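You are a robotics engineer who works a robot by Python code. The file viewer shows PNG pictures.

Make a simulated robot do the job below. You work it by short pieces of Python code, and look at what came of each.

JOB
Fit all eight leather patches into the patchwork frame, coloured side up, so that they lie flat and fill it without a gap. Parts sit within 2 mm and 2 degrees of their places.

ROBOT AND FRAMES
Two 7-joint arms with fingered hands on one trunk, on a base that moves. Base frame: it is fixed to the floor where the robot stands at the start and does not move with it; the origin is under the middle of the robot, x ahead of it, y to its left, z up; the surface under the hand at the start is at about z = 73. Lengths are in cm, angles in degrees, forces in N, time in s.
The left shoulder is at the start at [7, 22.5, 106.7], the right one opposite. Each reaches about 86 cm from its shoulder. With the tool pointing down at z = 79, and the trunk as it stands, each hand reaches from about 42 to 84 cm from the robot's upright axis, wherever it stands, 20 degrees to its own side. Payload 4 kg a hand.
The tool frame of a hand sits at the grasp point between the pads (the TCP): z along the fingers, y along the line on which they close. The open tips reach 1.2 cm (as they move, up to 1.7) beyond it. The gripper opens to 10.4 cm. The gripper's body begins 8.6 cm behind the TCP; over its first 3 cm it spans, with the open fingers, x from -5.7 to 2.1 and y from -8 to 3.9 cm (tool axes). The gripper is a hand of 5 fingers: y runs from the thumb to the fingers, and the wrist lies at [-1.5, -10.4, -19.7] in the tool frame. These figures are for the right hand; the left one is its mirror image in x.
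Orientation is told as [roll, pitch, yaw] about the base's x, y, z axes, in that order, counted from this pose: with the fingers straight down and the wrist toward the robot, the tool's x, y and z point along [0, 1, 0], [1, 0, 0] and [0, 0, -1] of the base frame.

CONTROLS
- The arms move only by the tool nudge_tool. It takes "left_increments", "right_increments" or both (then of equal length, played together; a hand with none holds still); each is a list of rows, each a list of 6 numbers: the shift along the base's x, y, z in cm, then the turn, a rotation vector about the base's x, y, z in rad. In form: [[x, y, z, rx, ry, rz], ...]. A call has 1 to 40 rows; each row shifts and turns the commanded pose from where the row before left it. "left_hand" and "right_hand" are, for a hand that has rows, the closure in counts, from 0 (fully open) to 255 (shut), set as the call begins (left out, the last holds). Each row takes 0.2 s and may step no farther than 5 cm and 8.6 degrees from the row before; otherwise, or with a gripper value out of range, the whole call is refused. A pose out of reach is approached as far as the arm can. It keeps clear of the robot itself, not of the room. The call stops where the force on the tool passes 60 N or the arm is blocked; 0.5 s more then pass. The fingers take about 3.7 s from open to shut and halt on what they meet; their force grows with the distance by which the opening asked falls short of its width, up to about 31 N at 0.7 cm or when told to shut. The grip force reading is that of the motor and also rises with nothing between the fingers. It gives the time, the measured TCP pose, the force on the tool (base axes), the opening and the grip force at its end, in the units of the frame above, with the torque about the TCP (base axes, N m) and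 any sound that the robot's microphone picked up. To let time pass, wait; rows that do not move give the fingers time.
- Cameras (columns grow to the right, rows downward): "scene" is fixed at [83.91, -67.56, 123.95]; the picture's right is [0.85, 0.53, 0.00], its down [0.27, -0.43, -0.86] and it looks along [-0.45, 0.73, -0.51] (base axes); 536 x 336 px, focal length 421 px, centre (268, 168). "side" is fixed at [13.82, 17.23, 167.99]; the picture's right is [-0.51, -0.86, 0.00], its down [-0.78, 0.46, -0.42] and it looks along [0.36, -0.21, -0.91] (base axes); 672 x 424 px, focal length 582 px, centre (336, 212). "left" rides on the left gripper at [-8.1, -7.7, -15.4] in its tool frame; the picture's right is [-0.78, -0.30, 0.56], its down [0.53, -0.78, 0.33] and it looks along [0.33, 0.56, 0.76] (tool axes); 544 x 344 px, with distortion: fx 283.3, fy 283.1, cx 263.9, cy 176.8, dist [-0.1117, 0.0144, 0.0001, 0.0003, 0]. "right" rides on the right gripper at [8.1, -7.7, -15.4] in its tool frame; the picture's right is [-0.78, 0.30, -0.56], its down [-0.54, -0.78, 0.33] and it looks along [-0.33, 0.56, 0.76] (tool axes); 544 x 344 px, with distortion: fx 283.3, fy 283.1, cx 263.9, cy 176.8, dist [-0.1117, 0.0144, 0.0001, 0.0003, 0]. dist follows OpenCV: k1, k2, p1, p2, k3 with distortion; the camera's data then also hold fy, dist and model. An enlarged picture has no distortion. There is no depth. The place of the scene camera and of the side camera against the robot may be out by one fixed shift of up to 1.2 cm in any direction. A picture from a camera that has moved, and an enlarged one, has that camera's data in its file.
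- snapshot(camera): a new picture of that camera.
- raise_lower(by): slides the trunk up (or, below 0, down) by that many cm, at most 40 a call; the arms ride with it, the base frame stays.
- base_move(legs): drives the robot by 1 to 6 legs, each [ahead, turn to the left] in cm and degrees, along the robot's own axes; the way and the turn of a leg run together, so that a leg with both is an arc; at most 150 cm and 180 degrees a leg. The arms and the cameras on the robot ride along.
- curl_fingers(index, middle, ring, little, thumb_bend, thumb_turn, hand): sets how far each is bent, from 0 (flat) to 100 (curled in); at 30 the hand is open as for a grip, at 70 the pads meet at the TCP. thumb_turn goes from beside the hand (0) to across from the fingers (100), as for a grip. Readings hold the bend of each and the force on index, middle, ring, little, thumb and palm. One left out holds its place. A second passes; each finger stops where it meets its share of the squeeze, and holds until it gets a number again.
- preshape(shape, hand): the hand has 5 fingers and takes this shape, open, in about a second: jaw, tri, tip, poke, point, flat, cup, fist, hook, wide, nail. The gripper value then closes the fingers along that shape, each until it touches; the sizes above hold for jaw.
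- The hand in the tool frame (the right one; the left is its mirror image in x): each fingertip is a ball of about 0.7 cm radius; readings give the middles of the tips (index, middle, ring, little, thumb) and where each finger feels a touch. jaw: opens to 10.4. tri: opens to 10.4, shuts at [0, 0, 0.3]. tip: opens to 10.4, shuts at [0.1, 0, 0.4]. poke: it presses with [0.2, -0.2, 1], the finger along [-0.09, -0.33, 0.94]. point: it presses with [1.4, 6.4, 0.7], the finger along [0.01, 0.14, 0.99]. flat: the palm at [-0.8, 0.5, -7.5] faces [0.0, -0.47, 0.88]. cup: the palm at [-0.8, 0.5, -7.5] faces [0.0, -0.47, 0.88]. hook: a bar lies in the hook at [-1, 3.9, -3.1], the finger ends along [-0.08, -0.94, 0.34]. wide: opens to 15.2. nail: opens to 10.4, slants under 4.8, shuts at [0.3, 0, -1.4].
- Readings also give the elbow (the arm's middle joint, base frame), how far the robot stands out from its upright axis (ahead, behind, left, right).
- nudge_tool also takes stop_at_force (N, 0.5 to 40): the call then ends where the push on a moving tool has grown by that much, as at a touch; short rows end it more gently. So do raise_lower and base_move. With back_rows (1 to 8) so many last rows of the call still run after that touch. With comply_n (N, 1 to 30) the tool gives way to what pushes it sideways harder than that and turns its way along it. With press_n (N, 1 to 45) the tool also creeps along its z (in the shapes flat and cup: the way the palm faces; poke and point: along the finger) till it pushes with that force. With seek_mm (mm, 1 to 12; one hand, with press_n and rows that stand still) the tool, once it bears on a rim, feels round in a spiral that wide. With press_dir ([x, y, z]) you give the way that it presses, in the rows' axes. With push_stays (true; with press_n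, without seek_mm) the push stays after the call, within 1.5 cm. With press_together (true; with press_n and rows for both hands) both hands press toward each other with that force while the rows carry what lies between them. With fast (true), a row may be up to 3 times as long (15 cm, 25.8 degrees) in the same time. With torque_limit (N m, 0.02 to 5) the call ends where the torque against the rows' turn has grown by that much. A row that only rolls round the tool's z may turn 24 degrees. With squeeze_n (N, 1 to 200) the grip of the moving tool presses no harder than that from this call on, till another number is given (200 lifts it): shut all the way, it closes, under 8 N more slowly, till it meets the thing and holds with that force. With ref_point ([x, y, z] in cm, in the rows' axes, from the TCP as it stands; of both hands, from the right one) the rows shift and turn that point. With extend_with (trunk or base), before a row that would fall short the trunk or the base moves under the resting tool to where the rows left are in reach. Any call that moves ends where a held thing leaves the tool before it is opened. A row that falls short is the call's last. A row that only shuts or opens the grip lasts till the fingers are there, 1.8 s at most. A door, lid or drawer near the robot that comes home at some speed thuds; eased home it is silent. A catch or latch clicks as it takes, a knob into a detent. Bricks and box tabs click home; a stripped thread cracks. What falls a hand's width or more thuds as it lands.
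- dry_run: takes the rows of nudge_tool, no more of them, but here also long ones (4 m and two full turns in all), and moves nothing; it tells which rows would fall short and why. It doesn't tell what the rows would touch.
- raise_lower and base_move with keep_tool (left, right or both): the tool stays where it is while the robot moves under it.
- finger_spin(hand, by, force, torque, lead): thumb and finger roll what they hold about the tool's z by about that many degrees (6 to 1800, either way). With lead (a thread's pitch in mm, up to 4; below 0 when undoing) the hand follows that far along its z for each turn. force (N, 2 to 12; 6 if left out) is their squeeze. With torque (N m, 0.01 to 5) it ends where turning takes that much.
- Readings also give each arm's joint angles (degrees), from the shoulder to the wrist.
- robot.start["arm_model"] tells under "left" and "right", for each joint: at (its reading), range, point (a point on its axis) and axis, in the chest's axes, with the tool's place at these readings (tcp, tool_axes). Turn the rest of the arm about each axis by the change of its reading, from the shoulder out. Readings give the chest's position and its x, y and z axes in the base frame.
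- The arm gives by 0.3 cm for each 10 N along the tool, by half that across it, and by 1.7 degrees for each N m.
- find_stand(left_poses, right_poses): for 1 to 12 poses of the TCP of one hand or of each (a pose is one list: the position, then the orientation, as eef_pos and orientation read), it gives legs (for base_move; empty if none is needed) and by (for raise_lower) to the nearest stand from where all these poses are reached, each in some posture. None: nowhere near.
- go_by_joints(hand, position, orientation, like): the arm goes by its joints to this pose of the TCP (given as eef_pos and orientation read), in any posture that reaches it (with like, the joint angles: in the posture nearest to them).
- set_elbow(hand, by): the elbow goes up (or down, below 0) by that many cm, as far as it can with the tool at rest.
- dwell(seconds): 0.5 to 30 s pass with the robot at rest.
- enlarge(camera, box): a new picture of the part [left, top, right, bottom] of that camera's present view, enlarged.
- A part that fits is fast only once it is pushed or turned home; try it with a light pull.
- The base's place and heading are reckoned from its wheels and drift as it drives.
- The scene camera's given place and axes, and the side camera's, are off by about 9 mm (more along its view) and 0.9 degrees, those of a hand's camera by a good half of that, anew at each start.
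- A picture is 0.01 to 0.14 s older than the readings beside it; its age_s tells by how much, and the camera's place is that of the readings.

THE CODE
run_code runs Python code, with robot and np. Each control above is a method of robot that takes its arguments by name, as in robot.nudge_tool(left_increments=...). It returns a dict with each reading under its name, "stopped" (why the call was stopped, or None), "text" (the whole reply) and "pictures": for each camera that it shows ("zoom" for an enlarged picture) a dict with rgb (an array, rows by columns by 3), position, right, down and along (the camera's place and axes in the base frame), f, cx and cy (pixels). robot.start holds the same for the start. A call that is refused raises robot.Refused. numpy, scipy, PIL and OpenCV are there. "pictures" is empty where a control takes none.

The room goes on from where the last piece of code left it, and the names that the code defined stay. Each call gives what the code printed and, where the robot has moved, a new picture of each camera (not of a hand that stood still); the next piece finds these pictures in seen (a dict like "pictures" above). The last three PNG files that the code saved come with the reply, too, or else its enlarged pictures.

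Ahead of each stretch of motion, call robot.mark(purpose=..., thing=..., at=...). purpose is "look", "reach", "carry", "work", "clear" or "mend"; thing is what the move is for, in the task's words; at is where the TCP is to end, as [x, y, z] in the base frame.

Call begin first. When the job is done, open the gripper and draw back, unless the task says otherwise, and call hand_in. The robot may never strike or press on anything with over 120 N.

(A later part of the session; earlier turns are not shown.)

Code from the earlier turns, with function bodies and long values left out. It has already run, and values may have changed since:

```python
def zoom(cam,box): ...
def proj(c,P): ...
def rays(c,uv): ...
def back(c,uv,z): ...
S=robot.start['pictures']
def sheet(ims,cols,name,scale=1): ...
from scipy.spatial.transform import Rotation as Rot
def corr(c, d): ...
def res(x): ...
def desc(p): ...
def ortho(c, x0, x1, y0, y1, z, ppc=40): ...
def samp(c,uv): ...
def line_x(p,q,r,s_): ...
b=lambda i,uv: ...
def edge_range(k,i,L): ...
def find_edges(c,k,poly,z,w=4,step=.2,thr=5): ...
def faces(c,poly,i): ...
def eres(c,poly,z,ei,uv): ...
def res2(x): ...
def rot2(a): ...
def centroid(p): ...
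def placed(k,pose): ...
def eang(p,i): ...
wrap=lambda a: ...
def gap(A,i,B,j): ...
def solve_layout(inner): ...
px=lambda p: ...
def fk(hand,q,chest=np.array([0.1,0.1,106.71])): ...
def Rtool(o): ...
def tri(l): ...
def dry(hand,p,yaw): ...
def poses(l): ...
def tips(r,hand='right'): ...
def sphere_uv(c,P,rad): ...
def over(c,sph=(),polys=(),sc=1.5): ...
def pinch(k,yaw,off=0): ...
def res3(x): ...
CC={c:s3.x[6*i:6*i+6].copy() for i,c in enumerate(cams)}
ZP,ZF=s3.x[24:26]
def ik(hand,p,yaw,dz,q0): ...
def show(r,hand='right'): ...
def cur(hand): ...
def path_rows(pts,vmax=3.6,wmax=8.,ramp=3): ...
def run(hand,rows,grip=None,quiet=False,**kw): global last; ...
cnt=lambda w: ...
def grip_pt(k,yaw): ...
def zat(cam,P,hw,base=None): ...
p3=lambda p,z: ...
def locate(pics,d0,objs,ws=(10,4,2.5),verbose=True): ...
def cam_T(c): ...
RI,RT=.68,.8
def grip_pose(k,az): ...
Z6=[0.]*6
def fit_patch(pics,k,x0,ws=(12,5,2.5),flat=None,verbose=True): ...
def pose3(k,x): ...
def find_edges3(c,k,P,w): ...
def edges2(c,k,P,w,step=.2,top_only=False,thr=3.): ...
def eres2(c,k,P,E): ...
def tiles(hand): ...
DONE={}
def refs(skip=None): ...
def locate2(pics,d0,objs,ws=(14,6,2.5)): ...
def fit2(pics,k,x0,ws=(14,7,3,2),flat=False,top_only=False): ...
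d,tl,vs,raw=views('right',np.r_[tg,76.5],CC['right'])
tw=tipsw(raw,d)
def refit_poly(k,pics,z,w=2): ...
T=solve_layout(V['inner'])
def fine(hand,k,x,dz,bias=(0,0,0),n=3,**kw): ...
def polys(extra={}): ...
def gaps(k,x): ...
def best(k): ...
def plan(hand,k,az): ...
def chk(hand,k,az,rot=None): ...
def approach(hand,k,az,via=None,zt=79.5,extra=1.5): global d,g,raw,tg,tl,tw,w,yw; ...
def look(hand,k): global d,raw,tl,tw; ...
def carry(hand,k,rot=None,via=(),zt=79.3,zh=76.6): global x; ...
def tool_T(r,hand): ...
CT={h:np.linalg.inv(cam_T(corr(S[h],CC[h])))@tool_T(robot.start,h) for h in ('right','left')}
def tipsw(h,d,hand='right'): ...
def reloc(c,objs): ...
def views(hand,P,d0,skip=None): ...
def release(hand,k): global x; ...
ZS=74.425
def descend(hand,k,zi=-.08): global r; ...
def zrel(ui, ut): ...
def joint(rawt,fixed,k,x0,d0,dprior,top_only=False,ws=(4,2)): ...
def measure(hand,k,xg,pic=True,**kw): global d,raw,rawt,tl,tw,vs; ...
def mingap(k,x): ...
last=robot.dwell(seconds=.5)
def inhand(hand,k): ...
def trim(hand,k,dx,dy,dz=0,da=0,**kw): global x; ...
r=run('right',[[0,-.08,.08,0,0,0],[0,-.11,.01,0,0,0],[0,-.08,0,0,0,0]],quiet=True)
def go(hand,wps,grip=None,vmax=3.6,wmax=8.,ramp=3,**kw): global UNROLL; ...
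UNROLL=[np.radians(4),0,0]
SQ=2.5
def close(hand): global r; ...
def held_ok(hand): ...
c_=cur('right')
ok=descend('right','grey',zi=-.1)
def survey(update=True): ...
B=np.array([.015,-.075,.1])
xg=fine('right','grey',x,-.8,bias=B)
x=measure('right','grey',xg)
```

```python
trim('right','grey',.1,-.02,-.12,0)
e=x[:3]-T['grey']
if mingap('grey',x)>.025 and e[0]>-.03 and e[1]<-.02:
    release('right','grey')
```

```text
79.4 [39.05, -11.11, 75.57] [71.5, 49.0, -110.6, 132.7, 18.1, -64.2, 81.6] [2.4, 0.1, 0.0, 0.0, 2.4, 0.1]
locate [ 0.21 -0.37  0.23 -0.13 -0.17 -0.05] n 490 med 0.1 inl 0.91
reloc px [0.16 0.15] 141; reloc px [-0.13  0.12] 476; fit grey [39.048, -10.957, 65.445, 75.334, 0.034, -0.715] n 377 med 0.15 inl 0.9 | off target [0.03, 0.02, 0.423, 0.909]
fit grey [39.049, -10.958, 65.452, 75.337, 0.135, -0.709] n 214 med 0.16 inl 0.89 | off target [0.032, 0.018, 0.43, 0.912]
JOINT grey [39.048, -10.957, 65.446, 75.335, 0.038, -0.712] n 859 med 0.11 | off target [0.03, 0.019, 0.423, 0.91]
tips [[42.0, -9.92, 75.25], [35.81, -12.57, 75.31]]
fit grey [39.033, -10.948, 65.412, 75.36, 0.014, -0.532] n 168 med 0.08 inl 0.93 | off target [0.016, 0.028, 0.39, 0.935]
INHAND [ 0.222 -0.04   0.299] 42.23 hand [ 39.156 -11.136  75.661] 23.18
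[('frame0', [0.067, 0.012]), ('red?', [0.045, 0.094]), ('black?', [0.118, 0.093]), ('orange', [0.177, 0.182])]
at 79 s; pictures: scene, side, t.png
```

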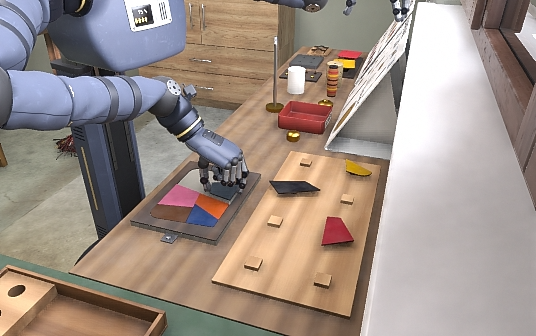

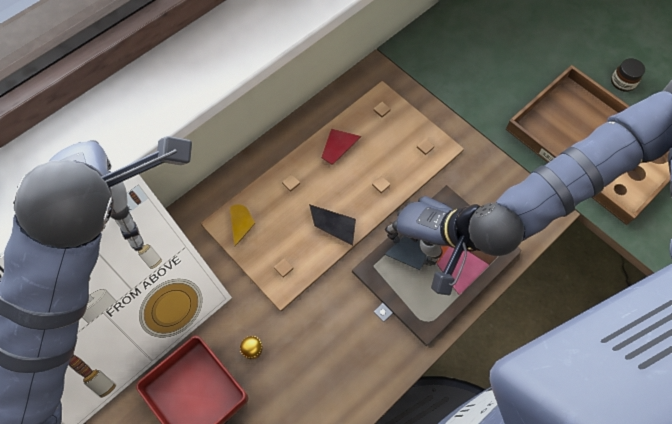

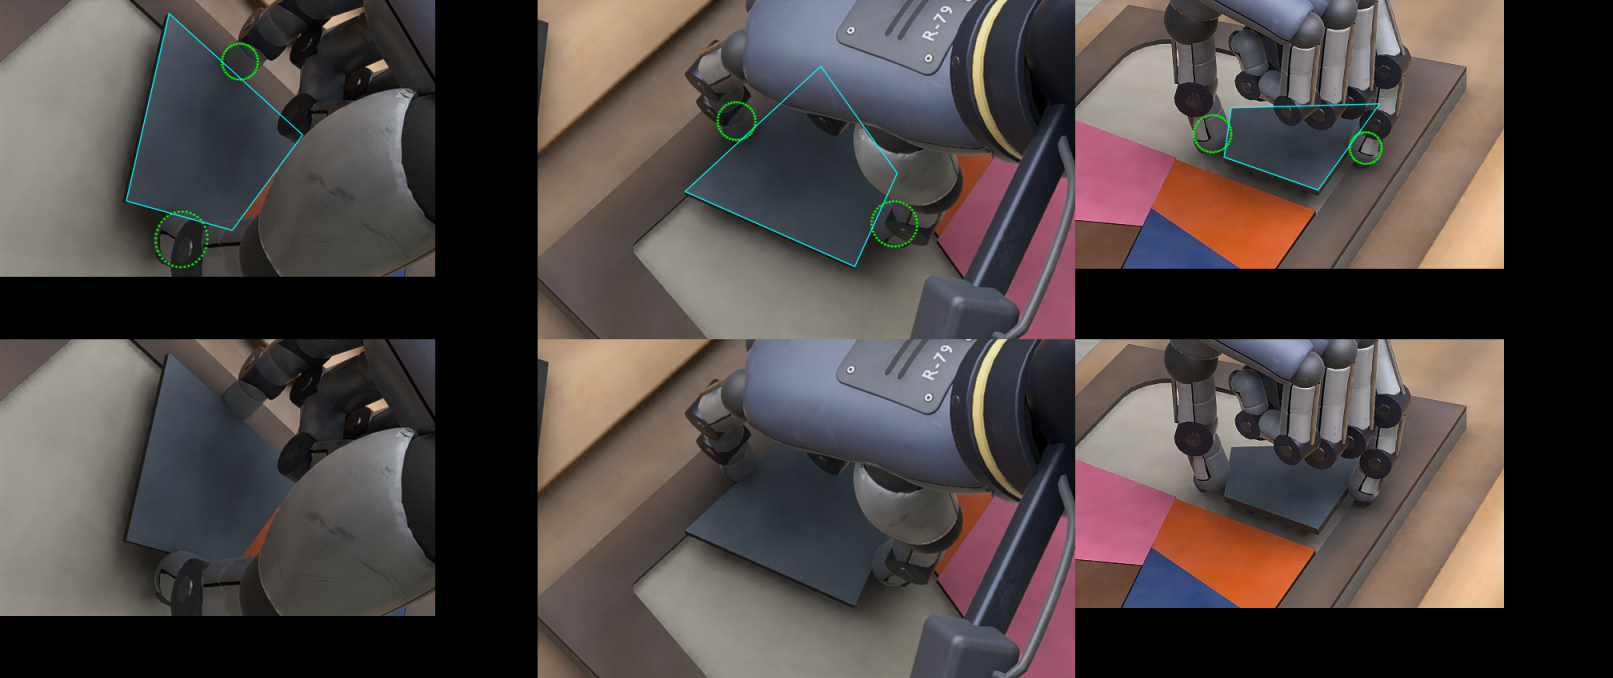

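```python
trim('right','grey',-.015,-.085,0,0)
e=x[:3]-T['grey']
if mingap('grey',x)>.025 and e[0]>-.03 and e[1]<-.02:
    release('right','grey')
```

```text
80.2 [38.99, -11.25, 75.51] [71.4, 49.3, -110.7, 132.7, 18.0, -64.0, 81.5] [2.5, 0.1, 0.1, 0.0, 2.4, 0.1]
locate [ 0.09 -0.45  0.18 -0.06 -0.21 -0.07] n 496 med 0.12 inl 0.9
reloc px [0.17 0.13] 135; reloc px [-0.16  0.2 ] 483; fit grey [39.065, -11.067, 65.221, 75.279, -0.475, -0.286] n 382 med 0.27 inl 0.89 | off target [0.047, -0.091, 0.199, 0.854]
fit grey [39.073, -11.061, 65.505, 75.302, 0.145, -0.705] n 219 med 0.17 inl 0.87 | off target [0.056, -0.085, 0.483, 0.877]
JOINT grey [39.066, -11.069, 65.237, 75.282, -0.449, -0.307] n 866 med 0.17 | off target [0.049, -0.092, 0.214, 0.857]
tips [[41.99, -10.04, 75.21], [35.8, -12.69, 75.27]]
fit grey [39.024, -11.065, 65.418, 75.32, 0.002, -0.524] n 169 med 0.1 inl 0.93 | off target [0.006, -0.088, 0.396, 0.895]
INHAND [ 0.222 -0.04   0.299] 42.23 hand [ 39.146 -11.252  75.621] 23.19
[('frame0', [0.06, 0.031]), ('red?', [0.161, 0.186]), ('black?', [0.068, 0.057]), ('orange', [0.054, 0.077])]
81.5 6.61 [0.1, 0.1, 0.0, 0.1, 0.0, 0.0] []
locate [ 0.09 -0.45  0.18 -0.05 -0.21 -0.07] n 540 med 0.11 inl 0.93
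reloc px [0.18 0.09] 130; reloc px [-0.12  0.21] 481; fit grey [39.021, -11.084, 65.506, 74.425, -0.09, 0.005] n 335 med 0.15 inl 0.96 | off target [0.003, -0.107, 0.484, 0.0]
fit grey [39.028, -11.082, 65.551, 74.429, -0.102, -0.051] n 182 med 0.09 inl 0.95 | off target [0.01, -0.105, 0.529, 0.004]
JOINT grey [39.022, -11.083, 65.515, 74.426, -0.074, -0.008] n 863 med 0.12 | off target [0.004, -0.106, 0.493, 0.001]
tips [[42.75, -9.72, 75.2], [35.45, -12.91, 75.31]]
shift in drop [-0.044 -0.014  0.279]
[('frame0', [0.125, 0.061]), ('red?', [0.131, 0.187]), ('black?', [0.029, 0.0]), ('orange', [0.055, 0.055])]
at 82 s; pictures: scene, right, side, t.png
```

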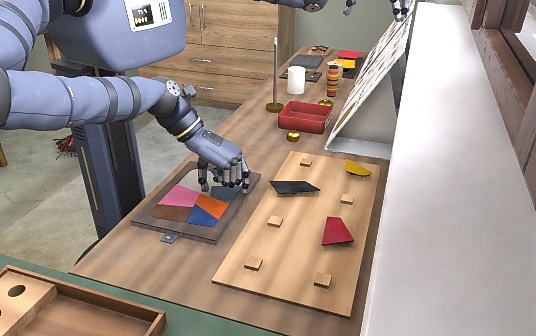

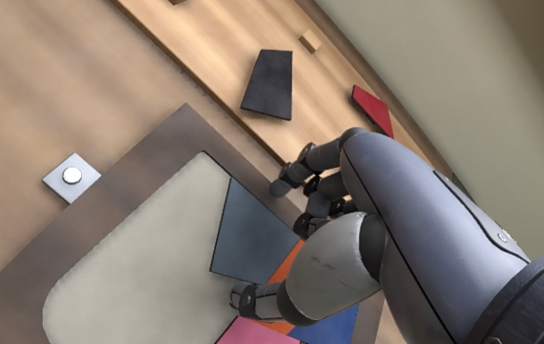

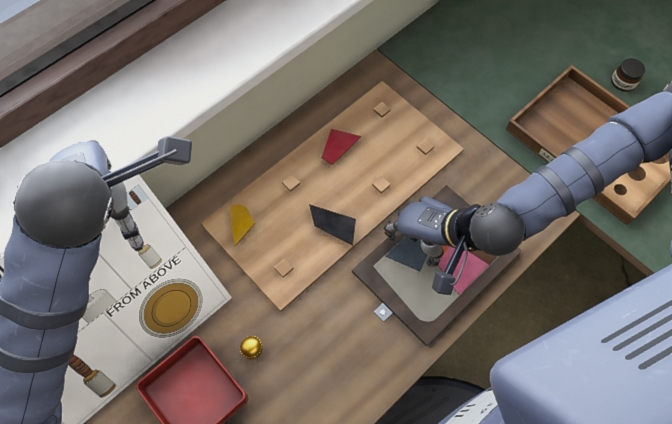

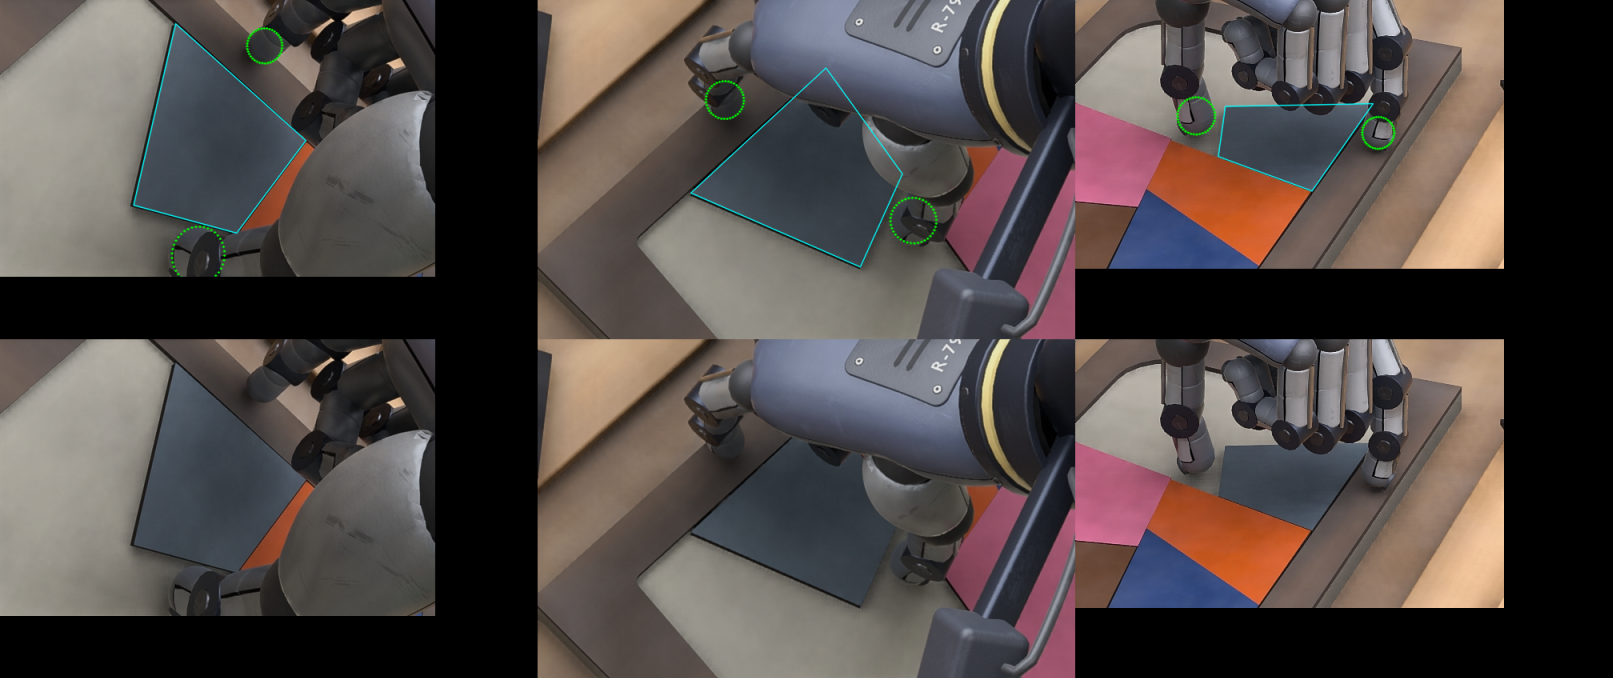

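```python
DONE['grey']=x.copy(); Q=placed('grey',x[:3]); u=Q[3]-Q[2]; u/=np.linalg.norm(u); n=np.array([-u[1],u[0]]); mid=Q[2]+2.2*u
ax=np.r_[rot2(23)[:,1],0]*np.radians(-3); Rr=Rot.from_rotvec(ax).as_matrix()
tcp=(cam_T(corr(raw,d))@CT['right'])[:3,3]; tt=tcp+Rr@(tw[1]-tcp); dd=np.r_[mid+.45*n,75.08]-tt; print(n,dd,tcp+Rr@(tw[0]-tcp)+dd)
robot.mark(purpose='work',thing='grey leather patch',at=[float(v) for v in np.array(last['right_eef_pos'])+dd])
r=run('right',[[float(dd[0]*a),float(dd[1]*a),float(dd[2]*b),*map(float,ax*b)] for a,b in zip([.2,.3,.25,.15,.1],[.5,.5,0,0,0])],quiet=True); print(r['right_finger forces'],r.get('right_touch'))
UNROLL=list(-ax)
x=measure('right','grey',x,top_only=True,ws=(12,6,3,2)); print(gaps('grey',x))
c=corr(zat('scene',tw[1],20,S['scene']),CC['scene']); c2=corr(zat('right',tw[1],55),d)
sheet([over(c,[(tw[1],RT)],[pose3('grey',x)],1),over(c2,[(tw[1],RT)],[pose3('grey',x)],1)],2,'t.png')
```

```text
[-0.83432573 -0.55127178] [ 0.27620273  0.6149639  -0.02041038] [43.04548942 -9.09963643 75.38980786]
[0.0, 0.1, 0.0, 0.1, 0.0, 0.0] None
locate [ 0.1  -0.52  0.18 -0.1  -0.14 -0.07] n 546 med 0.11 inl 0.92
reloc px [0.21 0.14] 157; reloc px [-0.12  0.14] 503; fit grey [39.026, -11.079, 65.431, 74.424, -0.102, 0.016] n 306 med 0.13 inl 0.95 | off target [0.008, -0.103, 0.408, -0.001]
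fit grey [39.032, -11.079, 65.47, 74.428, -0.093, -0.075] n 177 med 0.07 inl 0.94 | off target [0.014, -0.103, 0.448, 0.003]
JOINT grey [39.026, -11.079, 65.436, 74.425, -0.094, 0.005] n 844 med 0.12 | off target [0.009, -0.103, 0.414, -0.0]
tips [[43.11, -9.21, 75.41], [35.81, -12.4, 75.15]]
[('frame0', [0.115, 0.061]), ('red?', [0.136, 0.183]), ('black?', [0.033, 0.009]), ('orange', [0.054, 0.061])]
at 83 s; pictures: scene, right, side, t.png
```

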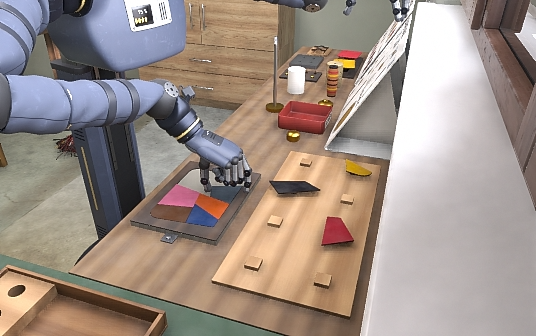

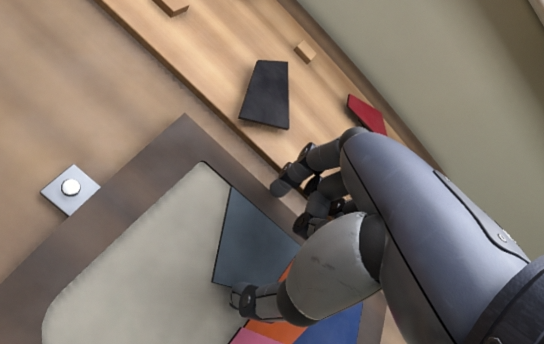

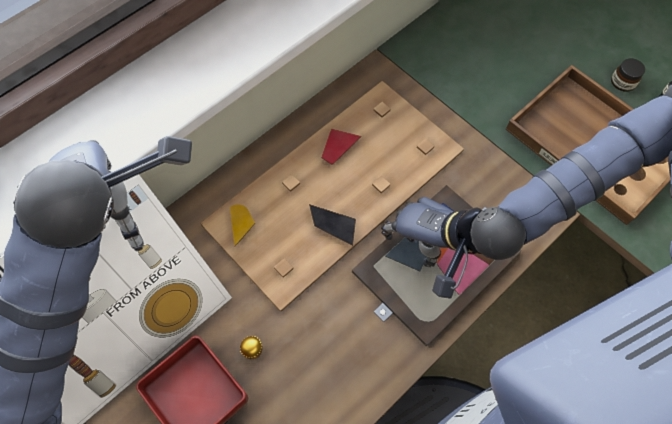

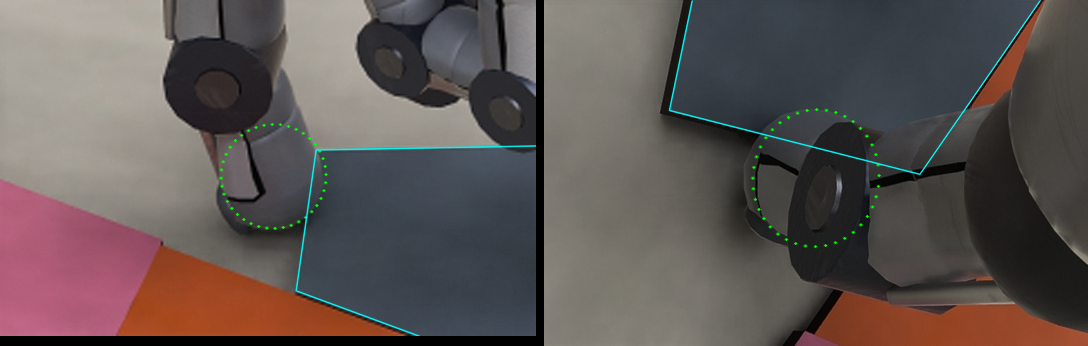

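```python
r=run('right',[[.06,.025,-.02,0,0,0],[.045,.02,0,0,0,0]],quiet=True); print(r['right_finger forces'],r.get('right_touch'))
x=measure('right','grey',x,top_only=True,ws=(12,6,3,2)); print(gaps('grey',x))
```

```text
[0.0, 0.0, 0.1, 0.1, 0.1, 0.0] None
locate [ 0.04 -0.35  0.39 -0.18 -0.27 -0.12] n 512 med 0.11 inl 0.9
reloc px [0.14 0.06] 160; reloc px [-0.16  0.16] 497; fit grey [39.078, -11.022, 64.961, 74.427, -0.022, -0.185] n 303 med 0.2 inl 0.95 | off target [0.061, -0.045, -0.061, 0.002]
fit grey [39.069, -11.018, 64.857, 74.417, 0.054, -0.005] n 176 med 0.05 inl 0.93 | off target [0.052, -0.042, -0.166, -0.008]
JOINT grey [39.076, -11.021, 64.951, 74.425, -0.012, -0.176] n 800 med 0.13 | off target [0.059, -0.044, -0.071, 0.0]
tips [[43.09, -9.14, 75.33], [35.71, -12.23, 75.07]]
[('frame0', [0.022, 0.028]), ('red?', [0.145, 0.138]), ('black?', [0.096, 0.104]), ('orange', [0.086, 0.134])]
at 83 s; pictures: scene, side, t.png
```

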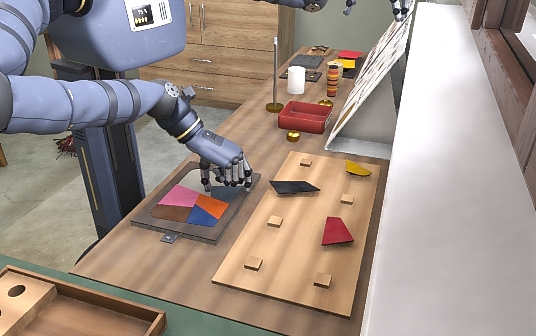

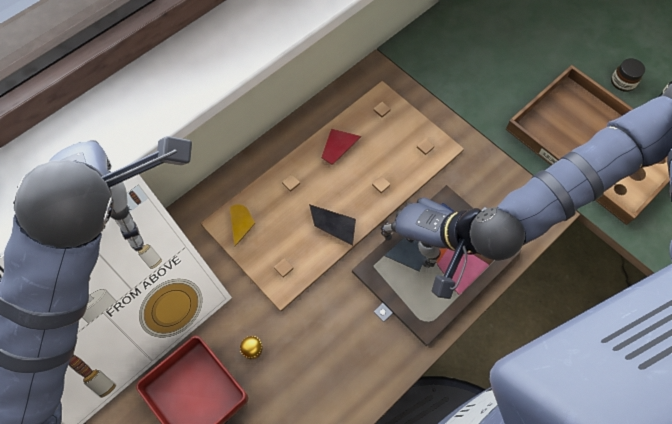

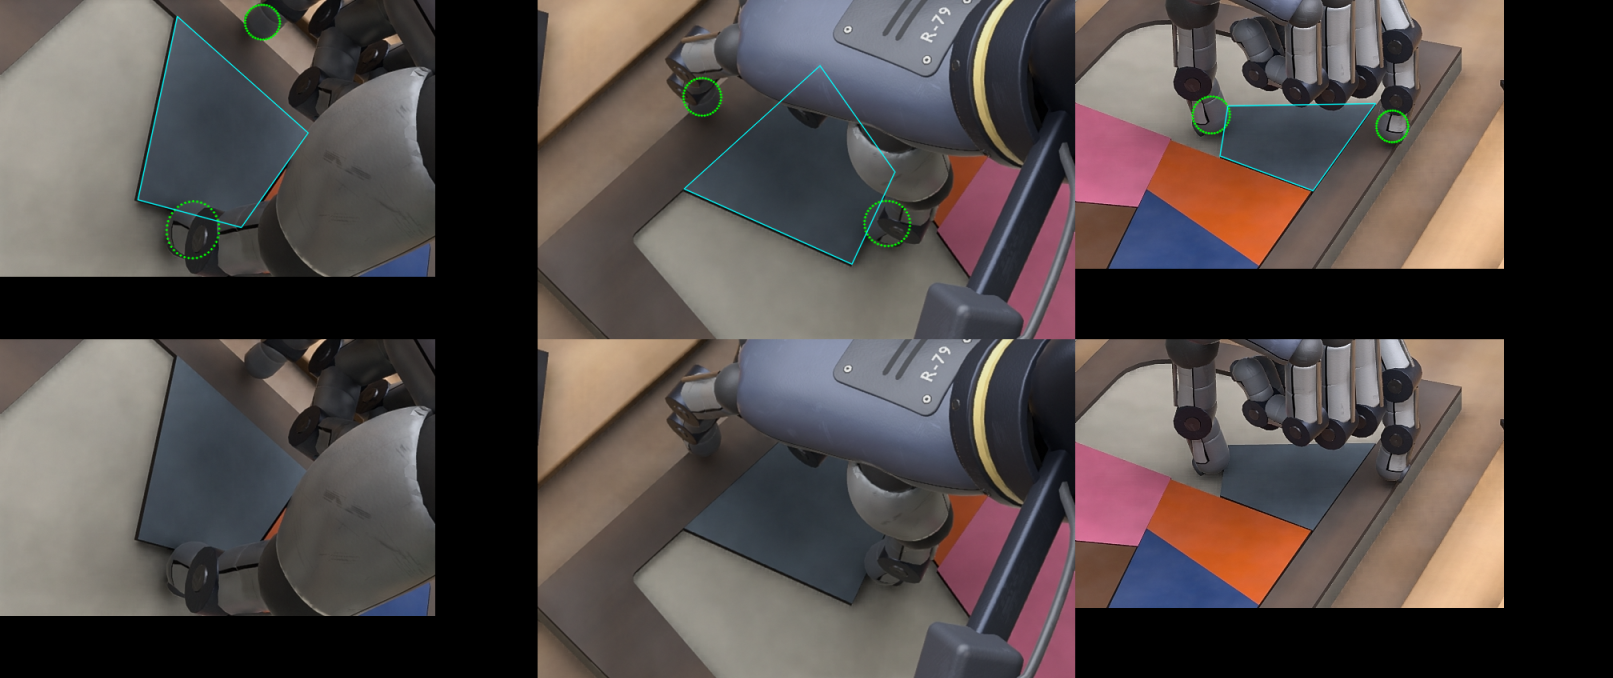

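```python
DONE['grey']=np.r_[39.073,-11.02,64.9,ZS,0,0]
c_=cur('right')
approach('right','black',125,via=[[c_[0]-.2,c_[1]-.1,79.5,c_[3]]])
ok=descend('right','black',zi=-.1); print(ok)
```

```text
t 87.0 stop None {'eef_pos': [50.11, -2.38, 76.78], 'orientation': [0.3, -0.2, 124.7], 'ft_force': [0.6, 0.0, 0.4], 'ft_torque': [-0.02, 0.01, 0.02], 'opening': 5.69, 'grasp_force': 0.0, 'shape': 'tip', 'bend': [48.0, 93.0, 95.0, 96.0, 48.0, 100.0], 'finger forces': [0.1, 0.1, 0.0, 0.0, 0.0, 0.0], 'fingertips': [[0.03, 3.52, 0.38], [-0.89, -0.46, -4.7], [-2.54, -0.66, -5.53], [-3.68, -0.83, -6.22], [-0.02, -3.66, 0.17]], 'joint angles': [80.2, 20.3, -103.5, 71.3, 126.2, -64.4, -87.7], 'elbow': [38.02, -31.82, 106.74]} chest [-0.01, 0.05, 112.6]
["right joints allow a turn about the tool's z of: [50.0, -100.0]"]
locate [-0.05 -0.33  0.06 -0.22 -0.28 -0.14] n 368 med 0.11 inl 0.94
tips [[48.17, 0.56, 76.65], [52.31, -5.32, 76.85]] off [0.04 0.03] -0.03
locate [ 0.   -0.51  0.04 -0.24 -0.19 -0.09] n 353 med 0.11 inl 0.95
tips [[48.2, 0.54, 74.99], [52.38, -5.3, 75.17]] off [0.09 0.03] 0.41
89.4 {'eef_pos': [50.28, -2.36, 75.17], 'opening': 3.79, 'finger forces': [2.8, 0.0, 0.1, 0.0, 2.7, 0.0], 'touch': [[0.03, 1.94, 0.44], None, None, None, [-0.01, -2.22, 0.31]]} [0.0, 2.59, 0.42] [0.02, -2.85, 0.37]
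True
at 89 s; pictures: scene, right, side, t.png
```

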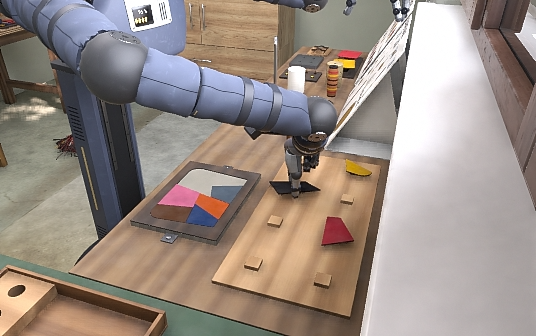

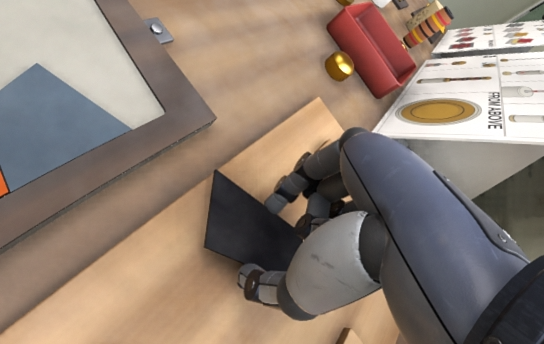

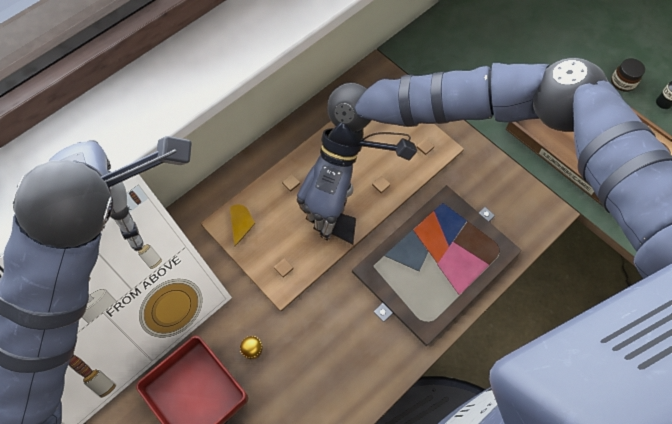

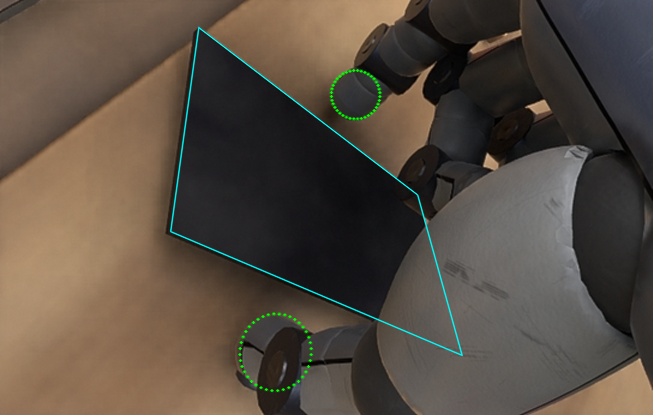

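```python
o=survey(False); DONE['grey']=np.r_[o['grey'][:3],ZS,0,0]
carry('right','black',zh=76.45); inhand('right','black')
B=best('black'); print(B,gaps('black',T['black']+B),zrel(ZS-.3,ZS))
```

```text
fit navy [40.135, -20.136, -74.158, 74.442, 0.179, 0.282] n 167 med 0.19 inl 0.83 | off target [0.009, -0.016, 0.823, 0.017]
fit brown [34.245, -22.104, -140.069, 74.444, 0.729, 0.228] n 179 med 0.16 inl 0.97 | off target [0.002, 0.003, -0.147, 0.019]
fit pink [32.298, -17.032, 30.199, 74.426, -0.099, -0.089] n 252 med 0.11 inl 1.0 | off target [0.016, -0.003, 0.134, 0.001]
fit orange [39.409, -16.034, 120.498, 74.425, -0.043, -0.039] n 212 med 0.13 inl 0.97 | off target [0.006, -0.086, 0.484, -0.0]
fit grey [39.079, -11.021, 64.89, 74.427, 0.011, -0.084] n 214 med 0.13 inl 0.97 | off target [0.061, -0.045, -0.132, 0.002]
t 92.3 stop None {'eef_pos': [31.78, -11.51, 76.53], 'orientation': [-0.1, -0.2, 85.4], 'ft_force': [-0.3, -0.6, -0.3], 'ft_torque': [-0.01, 0.02, 0.01], 'opening': 3.78, 'grasp_force': 2.2, 'shape': 'tip', 'bend': [56.0, 96.0, 98.0, 99.0, 55.0, 100.0], 'finger forces': [2.7, 0.1, 0.1, 0.1, 2.7, 0.0], 'fingertips': [[0.0, 2.59, 0.42], [-0.88, -0.36, -5.2], [-2.48, -0.57, -6.06], [-3.75, -0.75, -6.57], [0.02, -2.85, 0.37]], 'touch': [[0.06, 1.94, 0.37], None, None, None, [-0.05, -2.21, 0.3]], 'joint angles': [87.5, 56.6, -124.4, 131.0, 68.6, -27.4, -8.4], 'elbow': [26.47, -49.13, 110.53]} chest [0.01, 0.01, 112.46]
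["right joints allow a turn about the tool's z of: [50.0, -240.0]"]
locate [ 0.09 -0.32  0.2  -0.21  0.   -0.16] n 287 med 0.1 inl 0.91
reloc px [-0.04  0.22] 221; reloc px [-0.12  0.1 ] 447; fit black [31.797, -11.705, -39.889, 76.421, -0.602, -0.934] n 314 med 0.11 inl 0.92 | off target [0.065, -0.023, 0.083, 1.996]
fit black [31.792, -11.7, -39.833, 76.418, -0.434, -0.983] n 182 med 0.11 inl 0.9 | off target [0.06, -0.018, 0.139, 1.993]
JOINT black [31.796, -11.704, -39.881, 76.421, -0.584, -0.942] n 588 med 0.11 | off target [0.064, -0.022, 0.091, 1.996]
tips [[32.18, -9.0, 76.31], [31.73, -14.43, 76.35]]
fit black [31.797, -11.711, -40.032, 76.434, -0.761, -1.144] n 140 med 0.08 inl 0.95 | off target [0.064, -0.029, -0.06, 2.009]
INHAND [ 0.167 -0.139  0.294] -125.41 hand [ 31.973 -11.586  76.728] 85.38
[ 0.00200562 -0.01066999 -0.03751545] [('frame2', [0.071, 0.075]), ('grey', [0.104, 0.114]), ('yellow?', [0.077, 0.084]), ('pink', [0.055, 0.08]), ('orange', [0.163, 0.183]), ('red?', [0.075, 0.076])] -0.9686258131801111
at 92 s; pictures: scene, right, side, t.png
```

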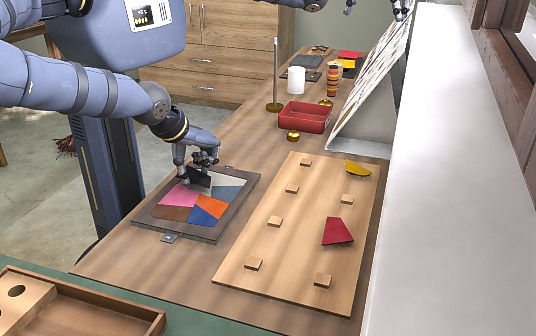

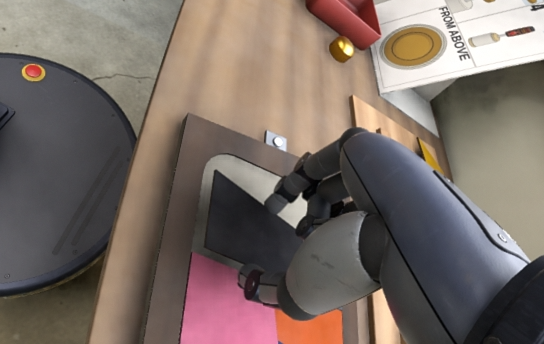

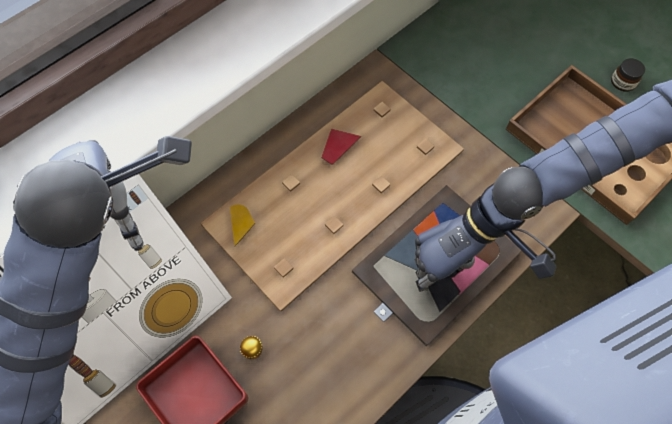

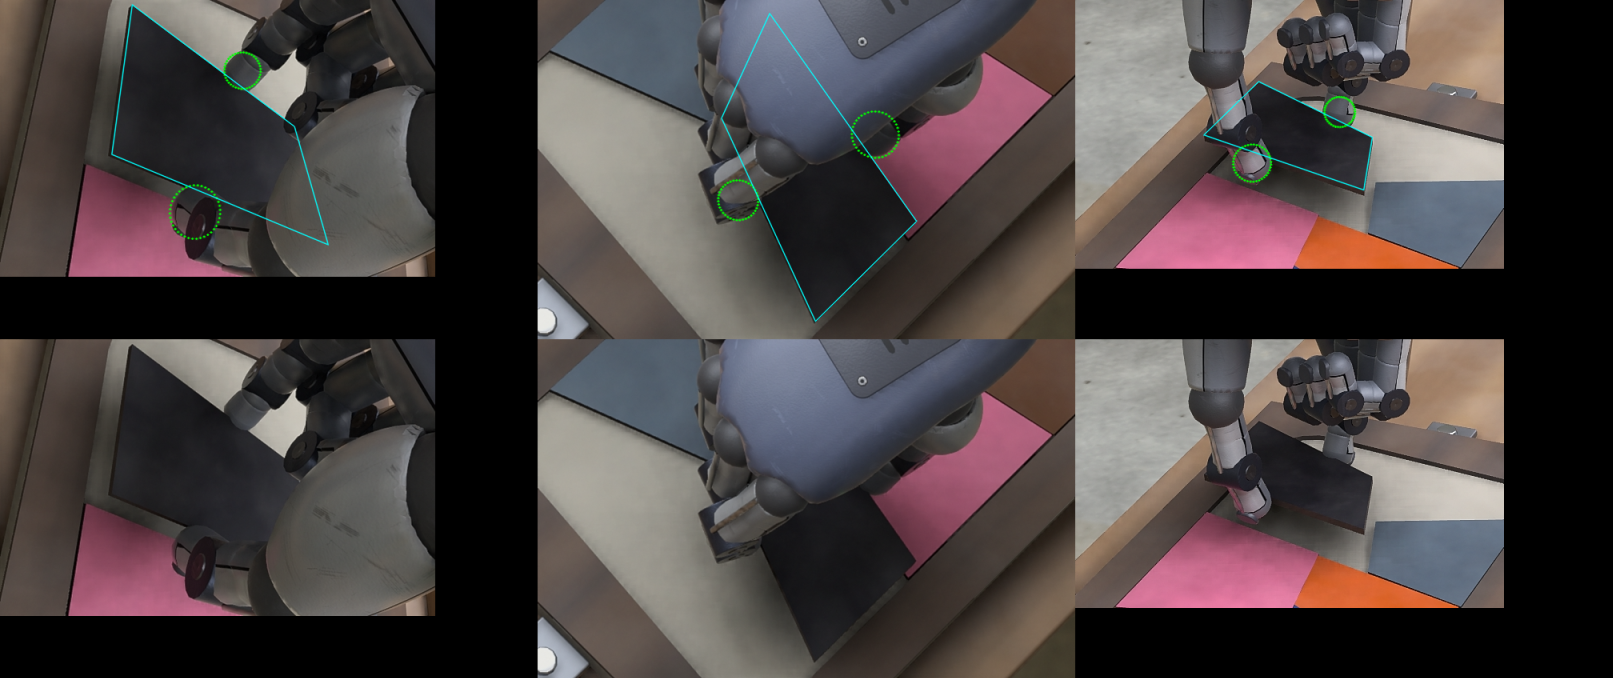

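```python
B=np.array([.02,0,.1])
xg=fine('right','black',x,-.8,bias=B); x=measure('right','black',xg); inhand('right','black'); print(gaps('black',x))
```

```text
step [-0.044  0.022] -0.8 0.01
93.2 [31.78, -11.72, 75.82] [-0.1, -0.2, 85.4] [2.7, 0.0, 0.0, 0.0, 2.7, 0.0] [[0.06, 1.98, 0.4], None, None, None, [0.0, -2.22, 0.26]] [-0.3, -0.7, -0.5]
locate [ 0.12 -0.31  0.22 -0.2  -0.18 -0.15] n 264 med 0.11 inl 0.9
reloc px [-0.04  0.16] 221; reloc px [-0.08  0.09] 538; fit black [31.744, -11.772, -39.891, 75.588, -0.509, -0.988] n 268 med 0.11 inl 0.9 | off target [0.011, -0.09, 0.081, 1.163]
fit black [31.744, -11.772, -39.84, 75.586, -0.374, -1.048] n 164 med 0.1 inl 0.85 | off target [0.012, -0.09, 0.133, 1.161]
JOINT black [31.744, -11.772, -39.887, 75.588, -0.503, -0.993] n 525 med 0.11 | off target [0.012, -0.09, 0.085, 1.163]
tips [[32.13, -9.08, 75.49], [31.67, -14.5, 75.53]]
fit black [31.734, -11.792, -40.152, 75.633, -0.942, -1.291] n 108 med 0.03 inl 0.96 | off target [0.002, -0.11, -0.179, 1.208]
INHAND [ 0.171 -0.149  0.269] -125.52 hand [ 31.915 -11.657  75.903] 85.37
[('frame2', [0.065, 0.059]), ('grey', [0.129, 0.147]), ('yellow?', [0.148, 0.172]), ('pink', [-0.018, -0.007]), ('orange', [0.095, 0.11]), ('red?', [0.109, 0.11])]
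at 93 s; pictures: scene, right, side, t.png
```

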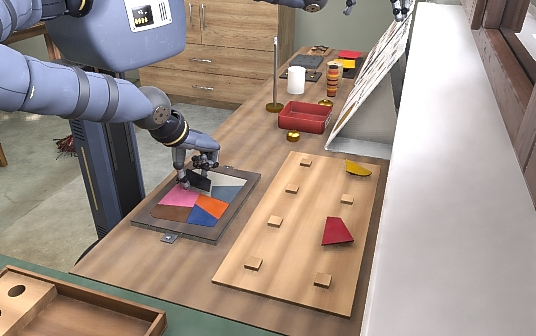

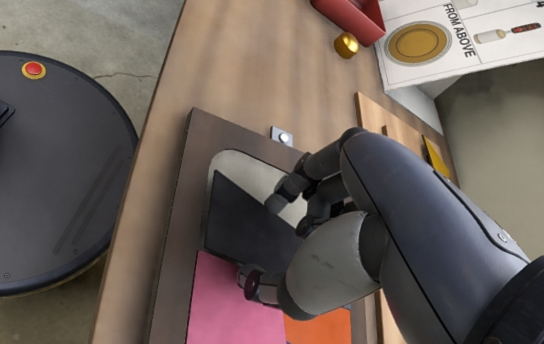

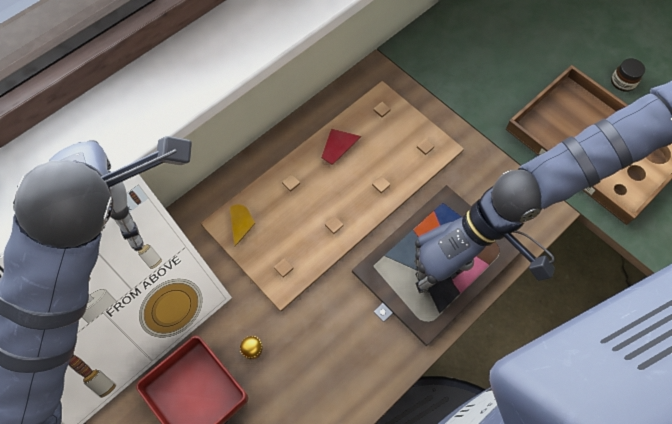

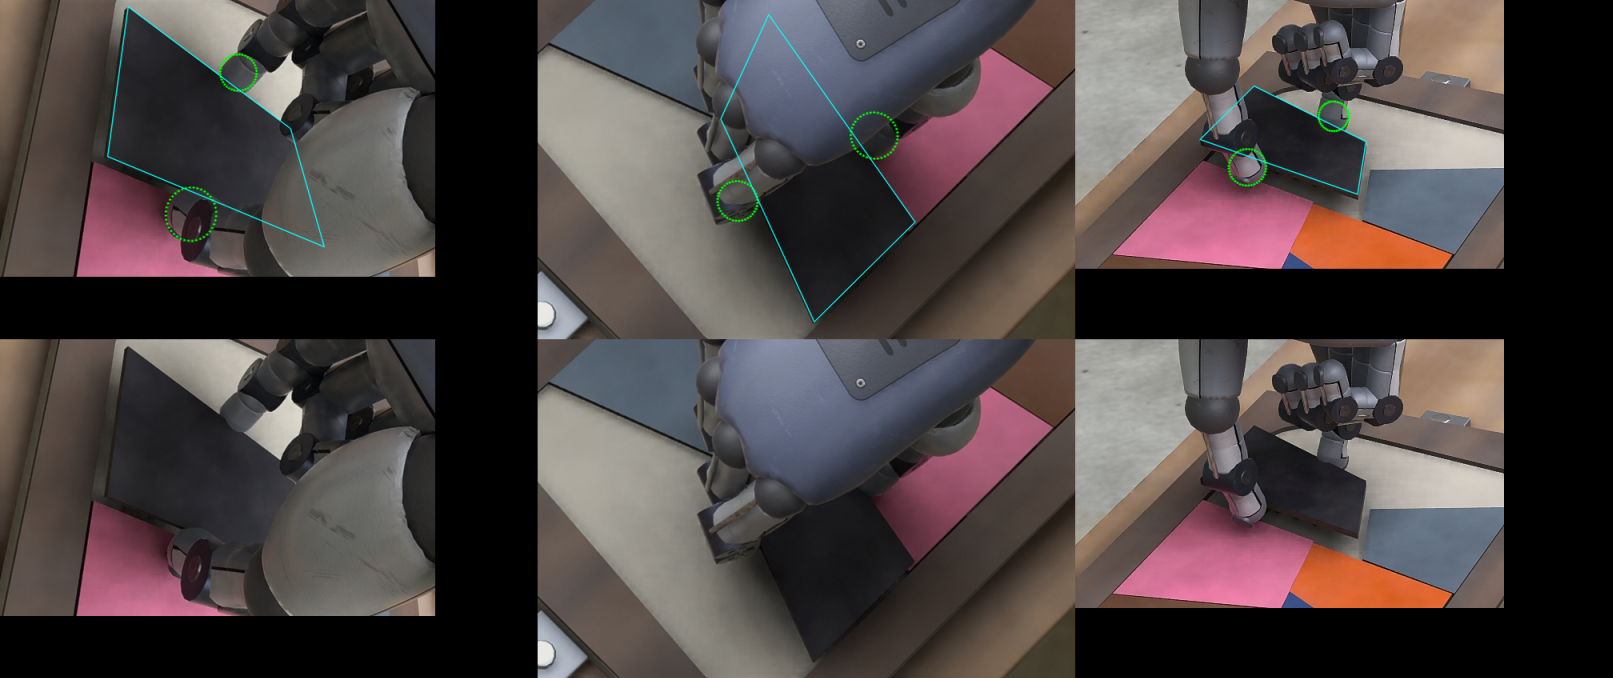

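```python
trim('right','black',0,.07,-.02,0)
e=x[:3]-T['black']
if mingap('black',x)>.04 and e[1]<.08:
    release('right','black')
```

```text
93.7 [31.81, -11.53, 75.63] [85.9, 56.2, -124.4, 130.3, 66.9, -26.9, -7.8] [2.7, 0.1, 0.1, 0.0, 2.7, 0.1]
locate [-0.01 -0.36  0.15 -0.25 -0.23 -0.12] n 275 med 0.13 inl 0.89
reloc px [-0.04  0.17] 218; reloc px [-0.11  0.15] 543; fit black [31.7, -11.7, -39.724, 75.565, -0.516, -0.665] n 285 med 0.23 inl 0.89 | off target [-0.032, -0.018, 0.248, 1.14]
fit black [31.735, -11.724, -39.86, 75.564, -0.513, -1.026] n 159 med 0.11 inl 0.86 | off target [0.003, -0.043, 0.112, 1.139]
JOINT black [31.708, -11.709, -39.745, 75.56, -0.46, -0.847] n 553 med 0.16 | off target [-0.024, -0.027, 0.227, 1.135]
tips [[32.08, -9.01, 75.47], [31.63, -14.44, 75.51]]
fit black [31.697, -11.727, -39.994, 75.606, -0.814, -1.184] n 131 med 0.06 inl 0.96 | off target [-0.036, -0.045, -0.022, 1.181]
INHAND [ 0.17  -0.144  0.281] -125.44 hand [ 31.877 -11.597  75.888] 85.45
[('frame2', [0.047, 0.029]), ('grey', [0.113, 0.14]), ('yellow?', [0.085, 0.128]), ('pink', [0.053, 0.048]), ('orange', [0.172, 0.181]), ('red?', [0.103, 0.105])]
at 94 s; pictures: scene, side, t.png
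```

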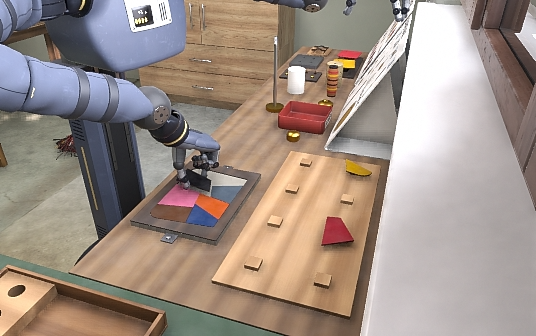

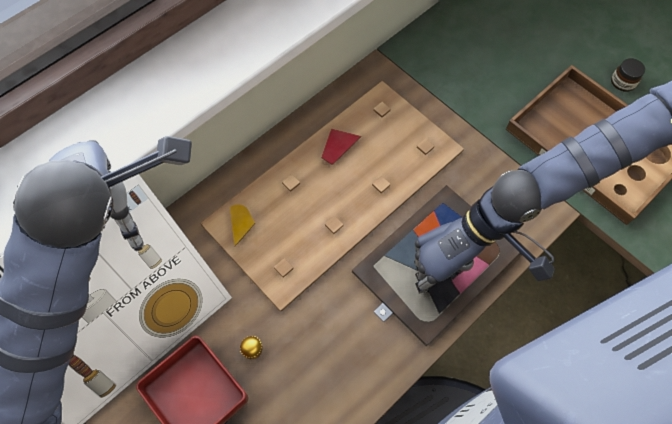

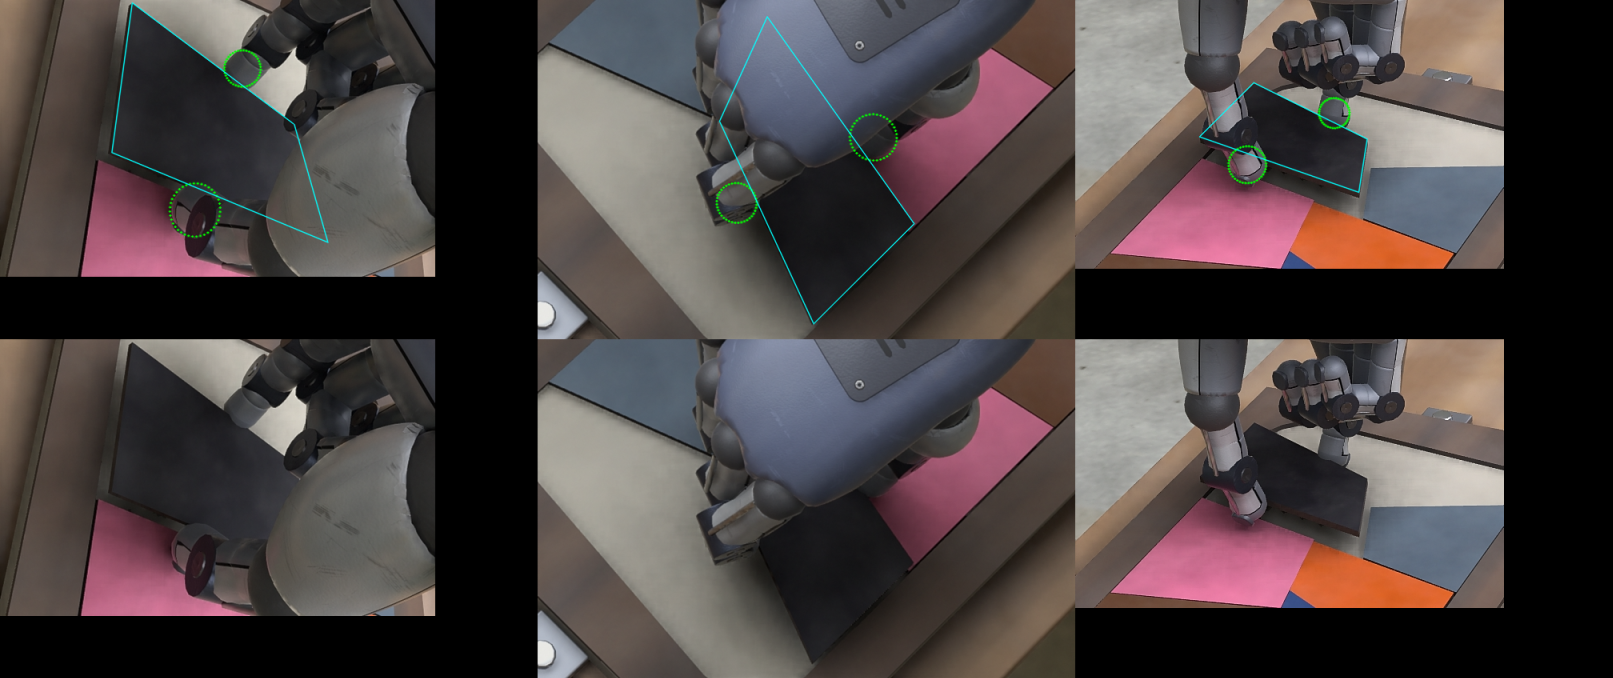

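```python
trim('right','black',.04,.03,0,0)
e=x[:3]-T['black']
if mingap('black',x)>.04 and e[1]<.08:
    release('right','black')
```

```text
94.4 [31.85, -11.52, 75.73] [85.9, 56.0, -124.3, 130.1, 67.0, -26.8, -7.8] [2.7, 0.0, 0.1, 0.0, 2.8, 0.0]
locate [ 0.13 -0.37  0.35 -0.16 -0.14 -0.18] n 258 med 0.11 inl 0.91
reloc px [-0.08  0.22] 219; reloc px [-0.11  0.15] 537; fit black [31.782, -11.643, -39.902, 75.553, -0.571, -0.883] n 307 med 0.16 inl 0.91 | off target [0.049, 0.039, 0.07, 1.128]
fit black [31.779, -11.646, -39.875, 75.545, -0.552, -0.952] n 180 med 0.12 inl 0.88 | off target [0.046, 0.036, 0.097, 1.12]
JOINT black [31.782, -11.645, -39.888, 75.55, -0.548, -0.921] n 559 med 0.13 | off target [0.049, 0.037, 0.084, 1.125]
tips [[32.17, -8.95, 75.45], [31.71, -14.37, 75.49]]
fit black [31.774, -11.663, -40.08, 75.595, -0.91, -1.218] n 134 med 0.06 inl 0.98 | off target [0.042, 0.018, -0.108, 1.17]
INHAND [ 0.173 -0.15   0.269] -125.47 hand [ 31.957 -11.528  75.865] 85.39
[('frame2', [0.13, 0.124]), ('grey', [0.028, 0.046]), ('yellow?', [0.016, 0.04]), ('pink', [0.109, 0.12]), ('orange', [0.222, 0.238]), ('red?', [0.008, 0.009])]
at 94 s; pictures: scene, side, t.png
```

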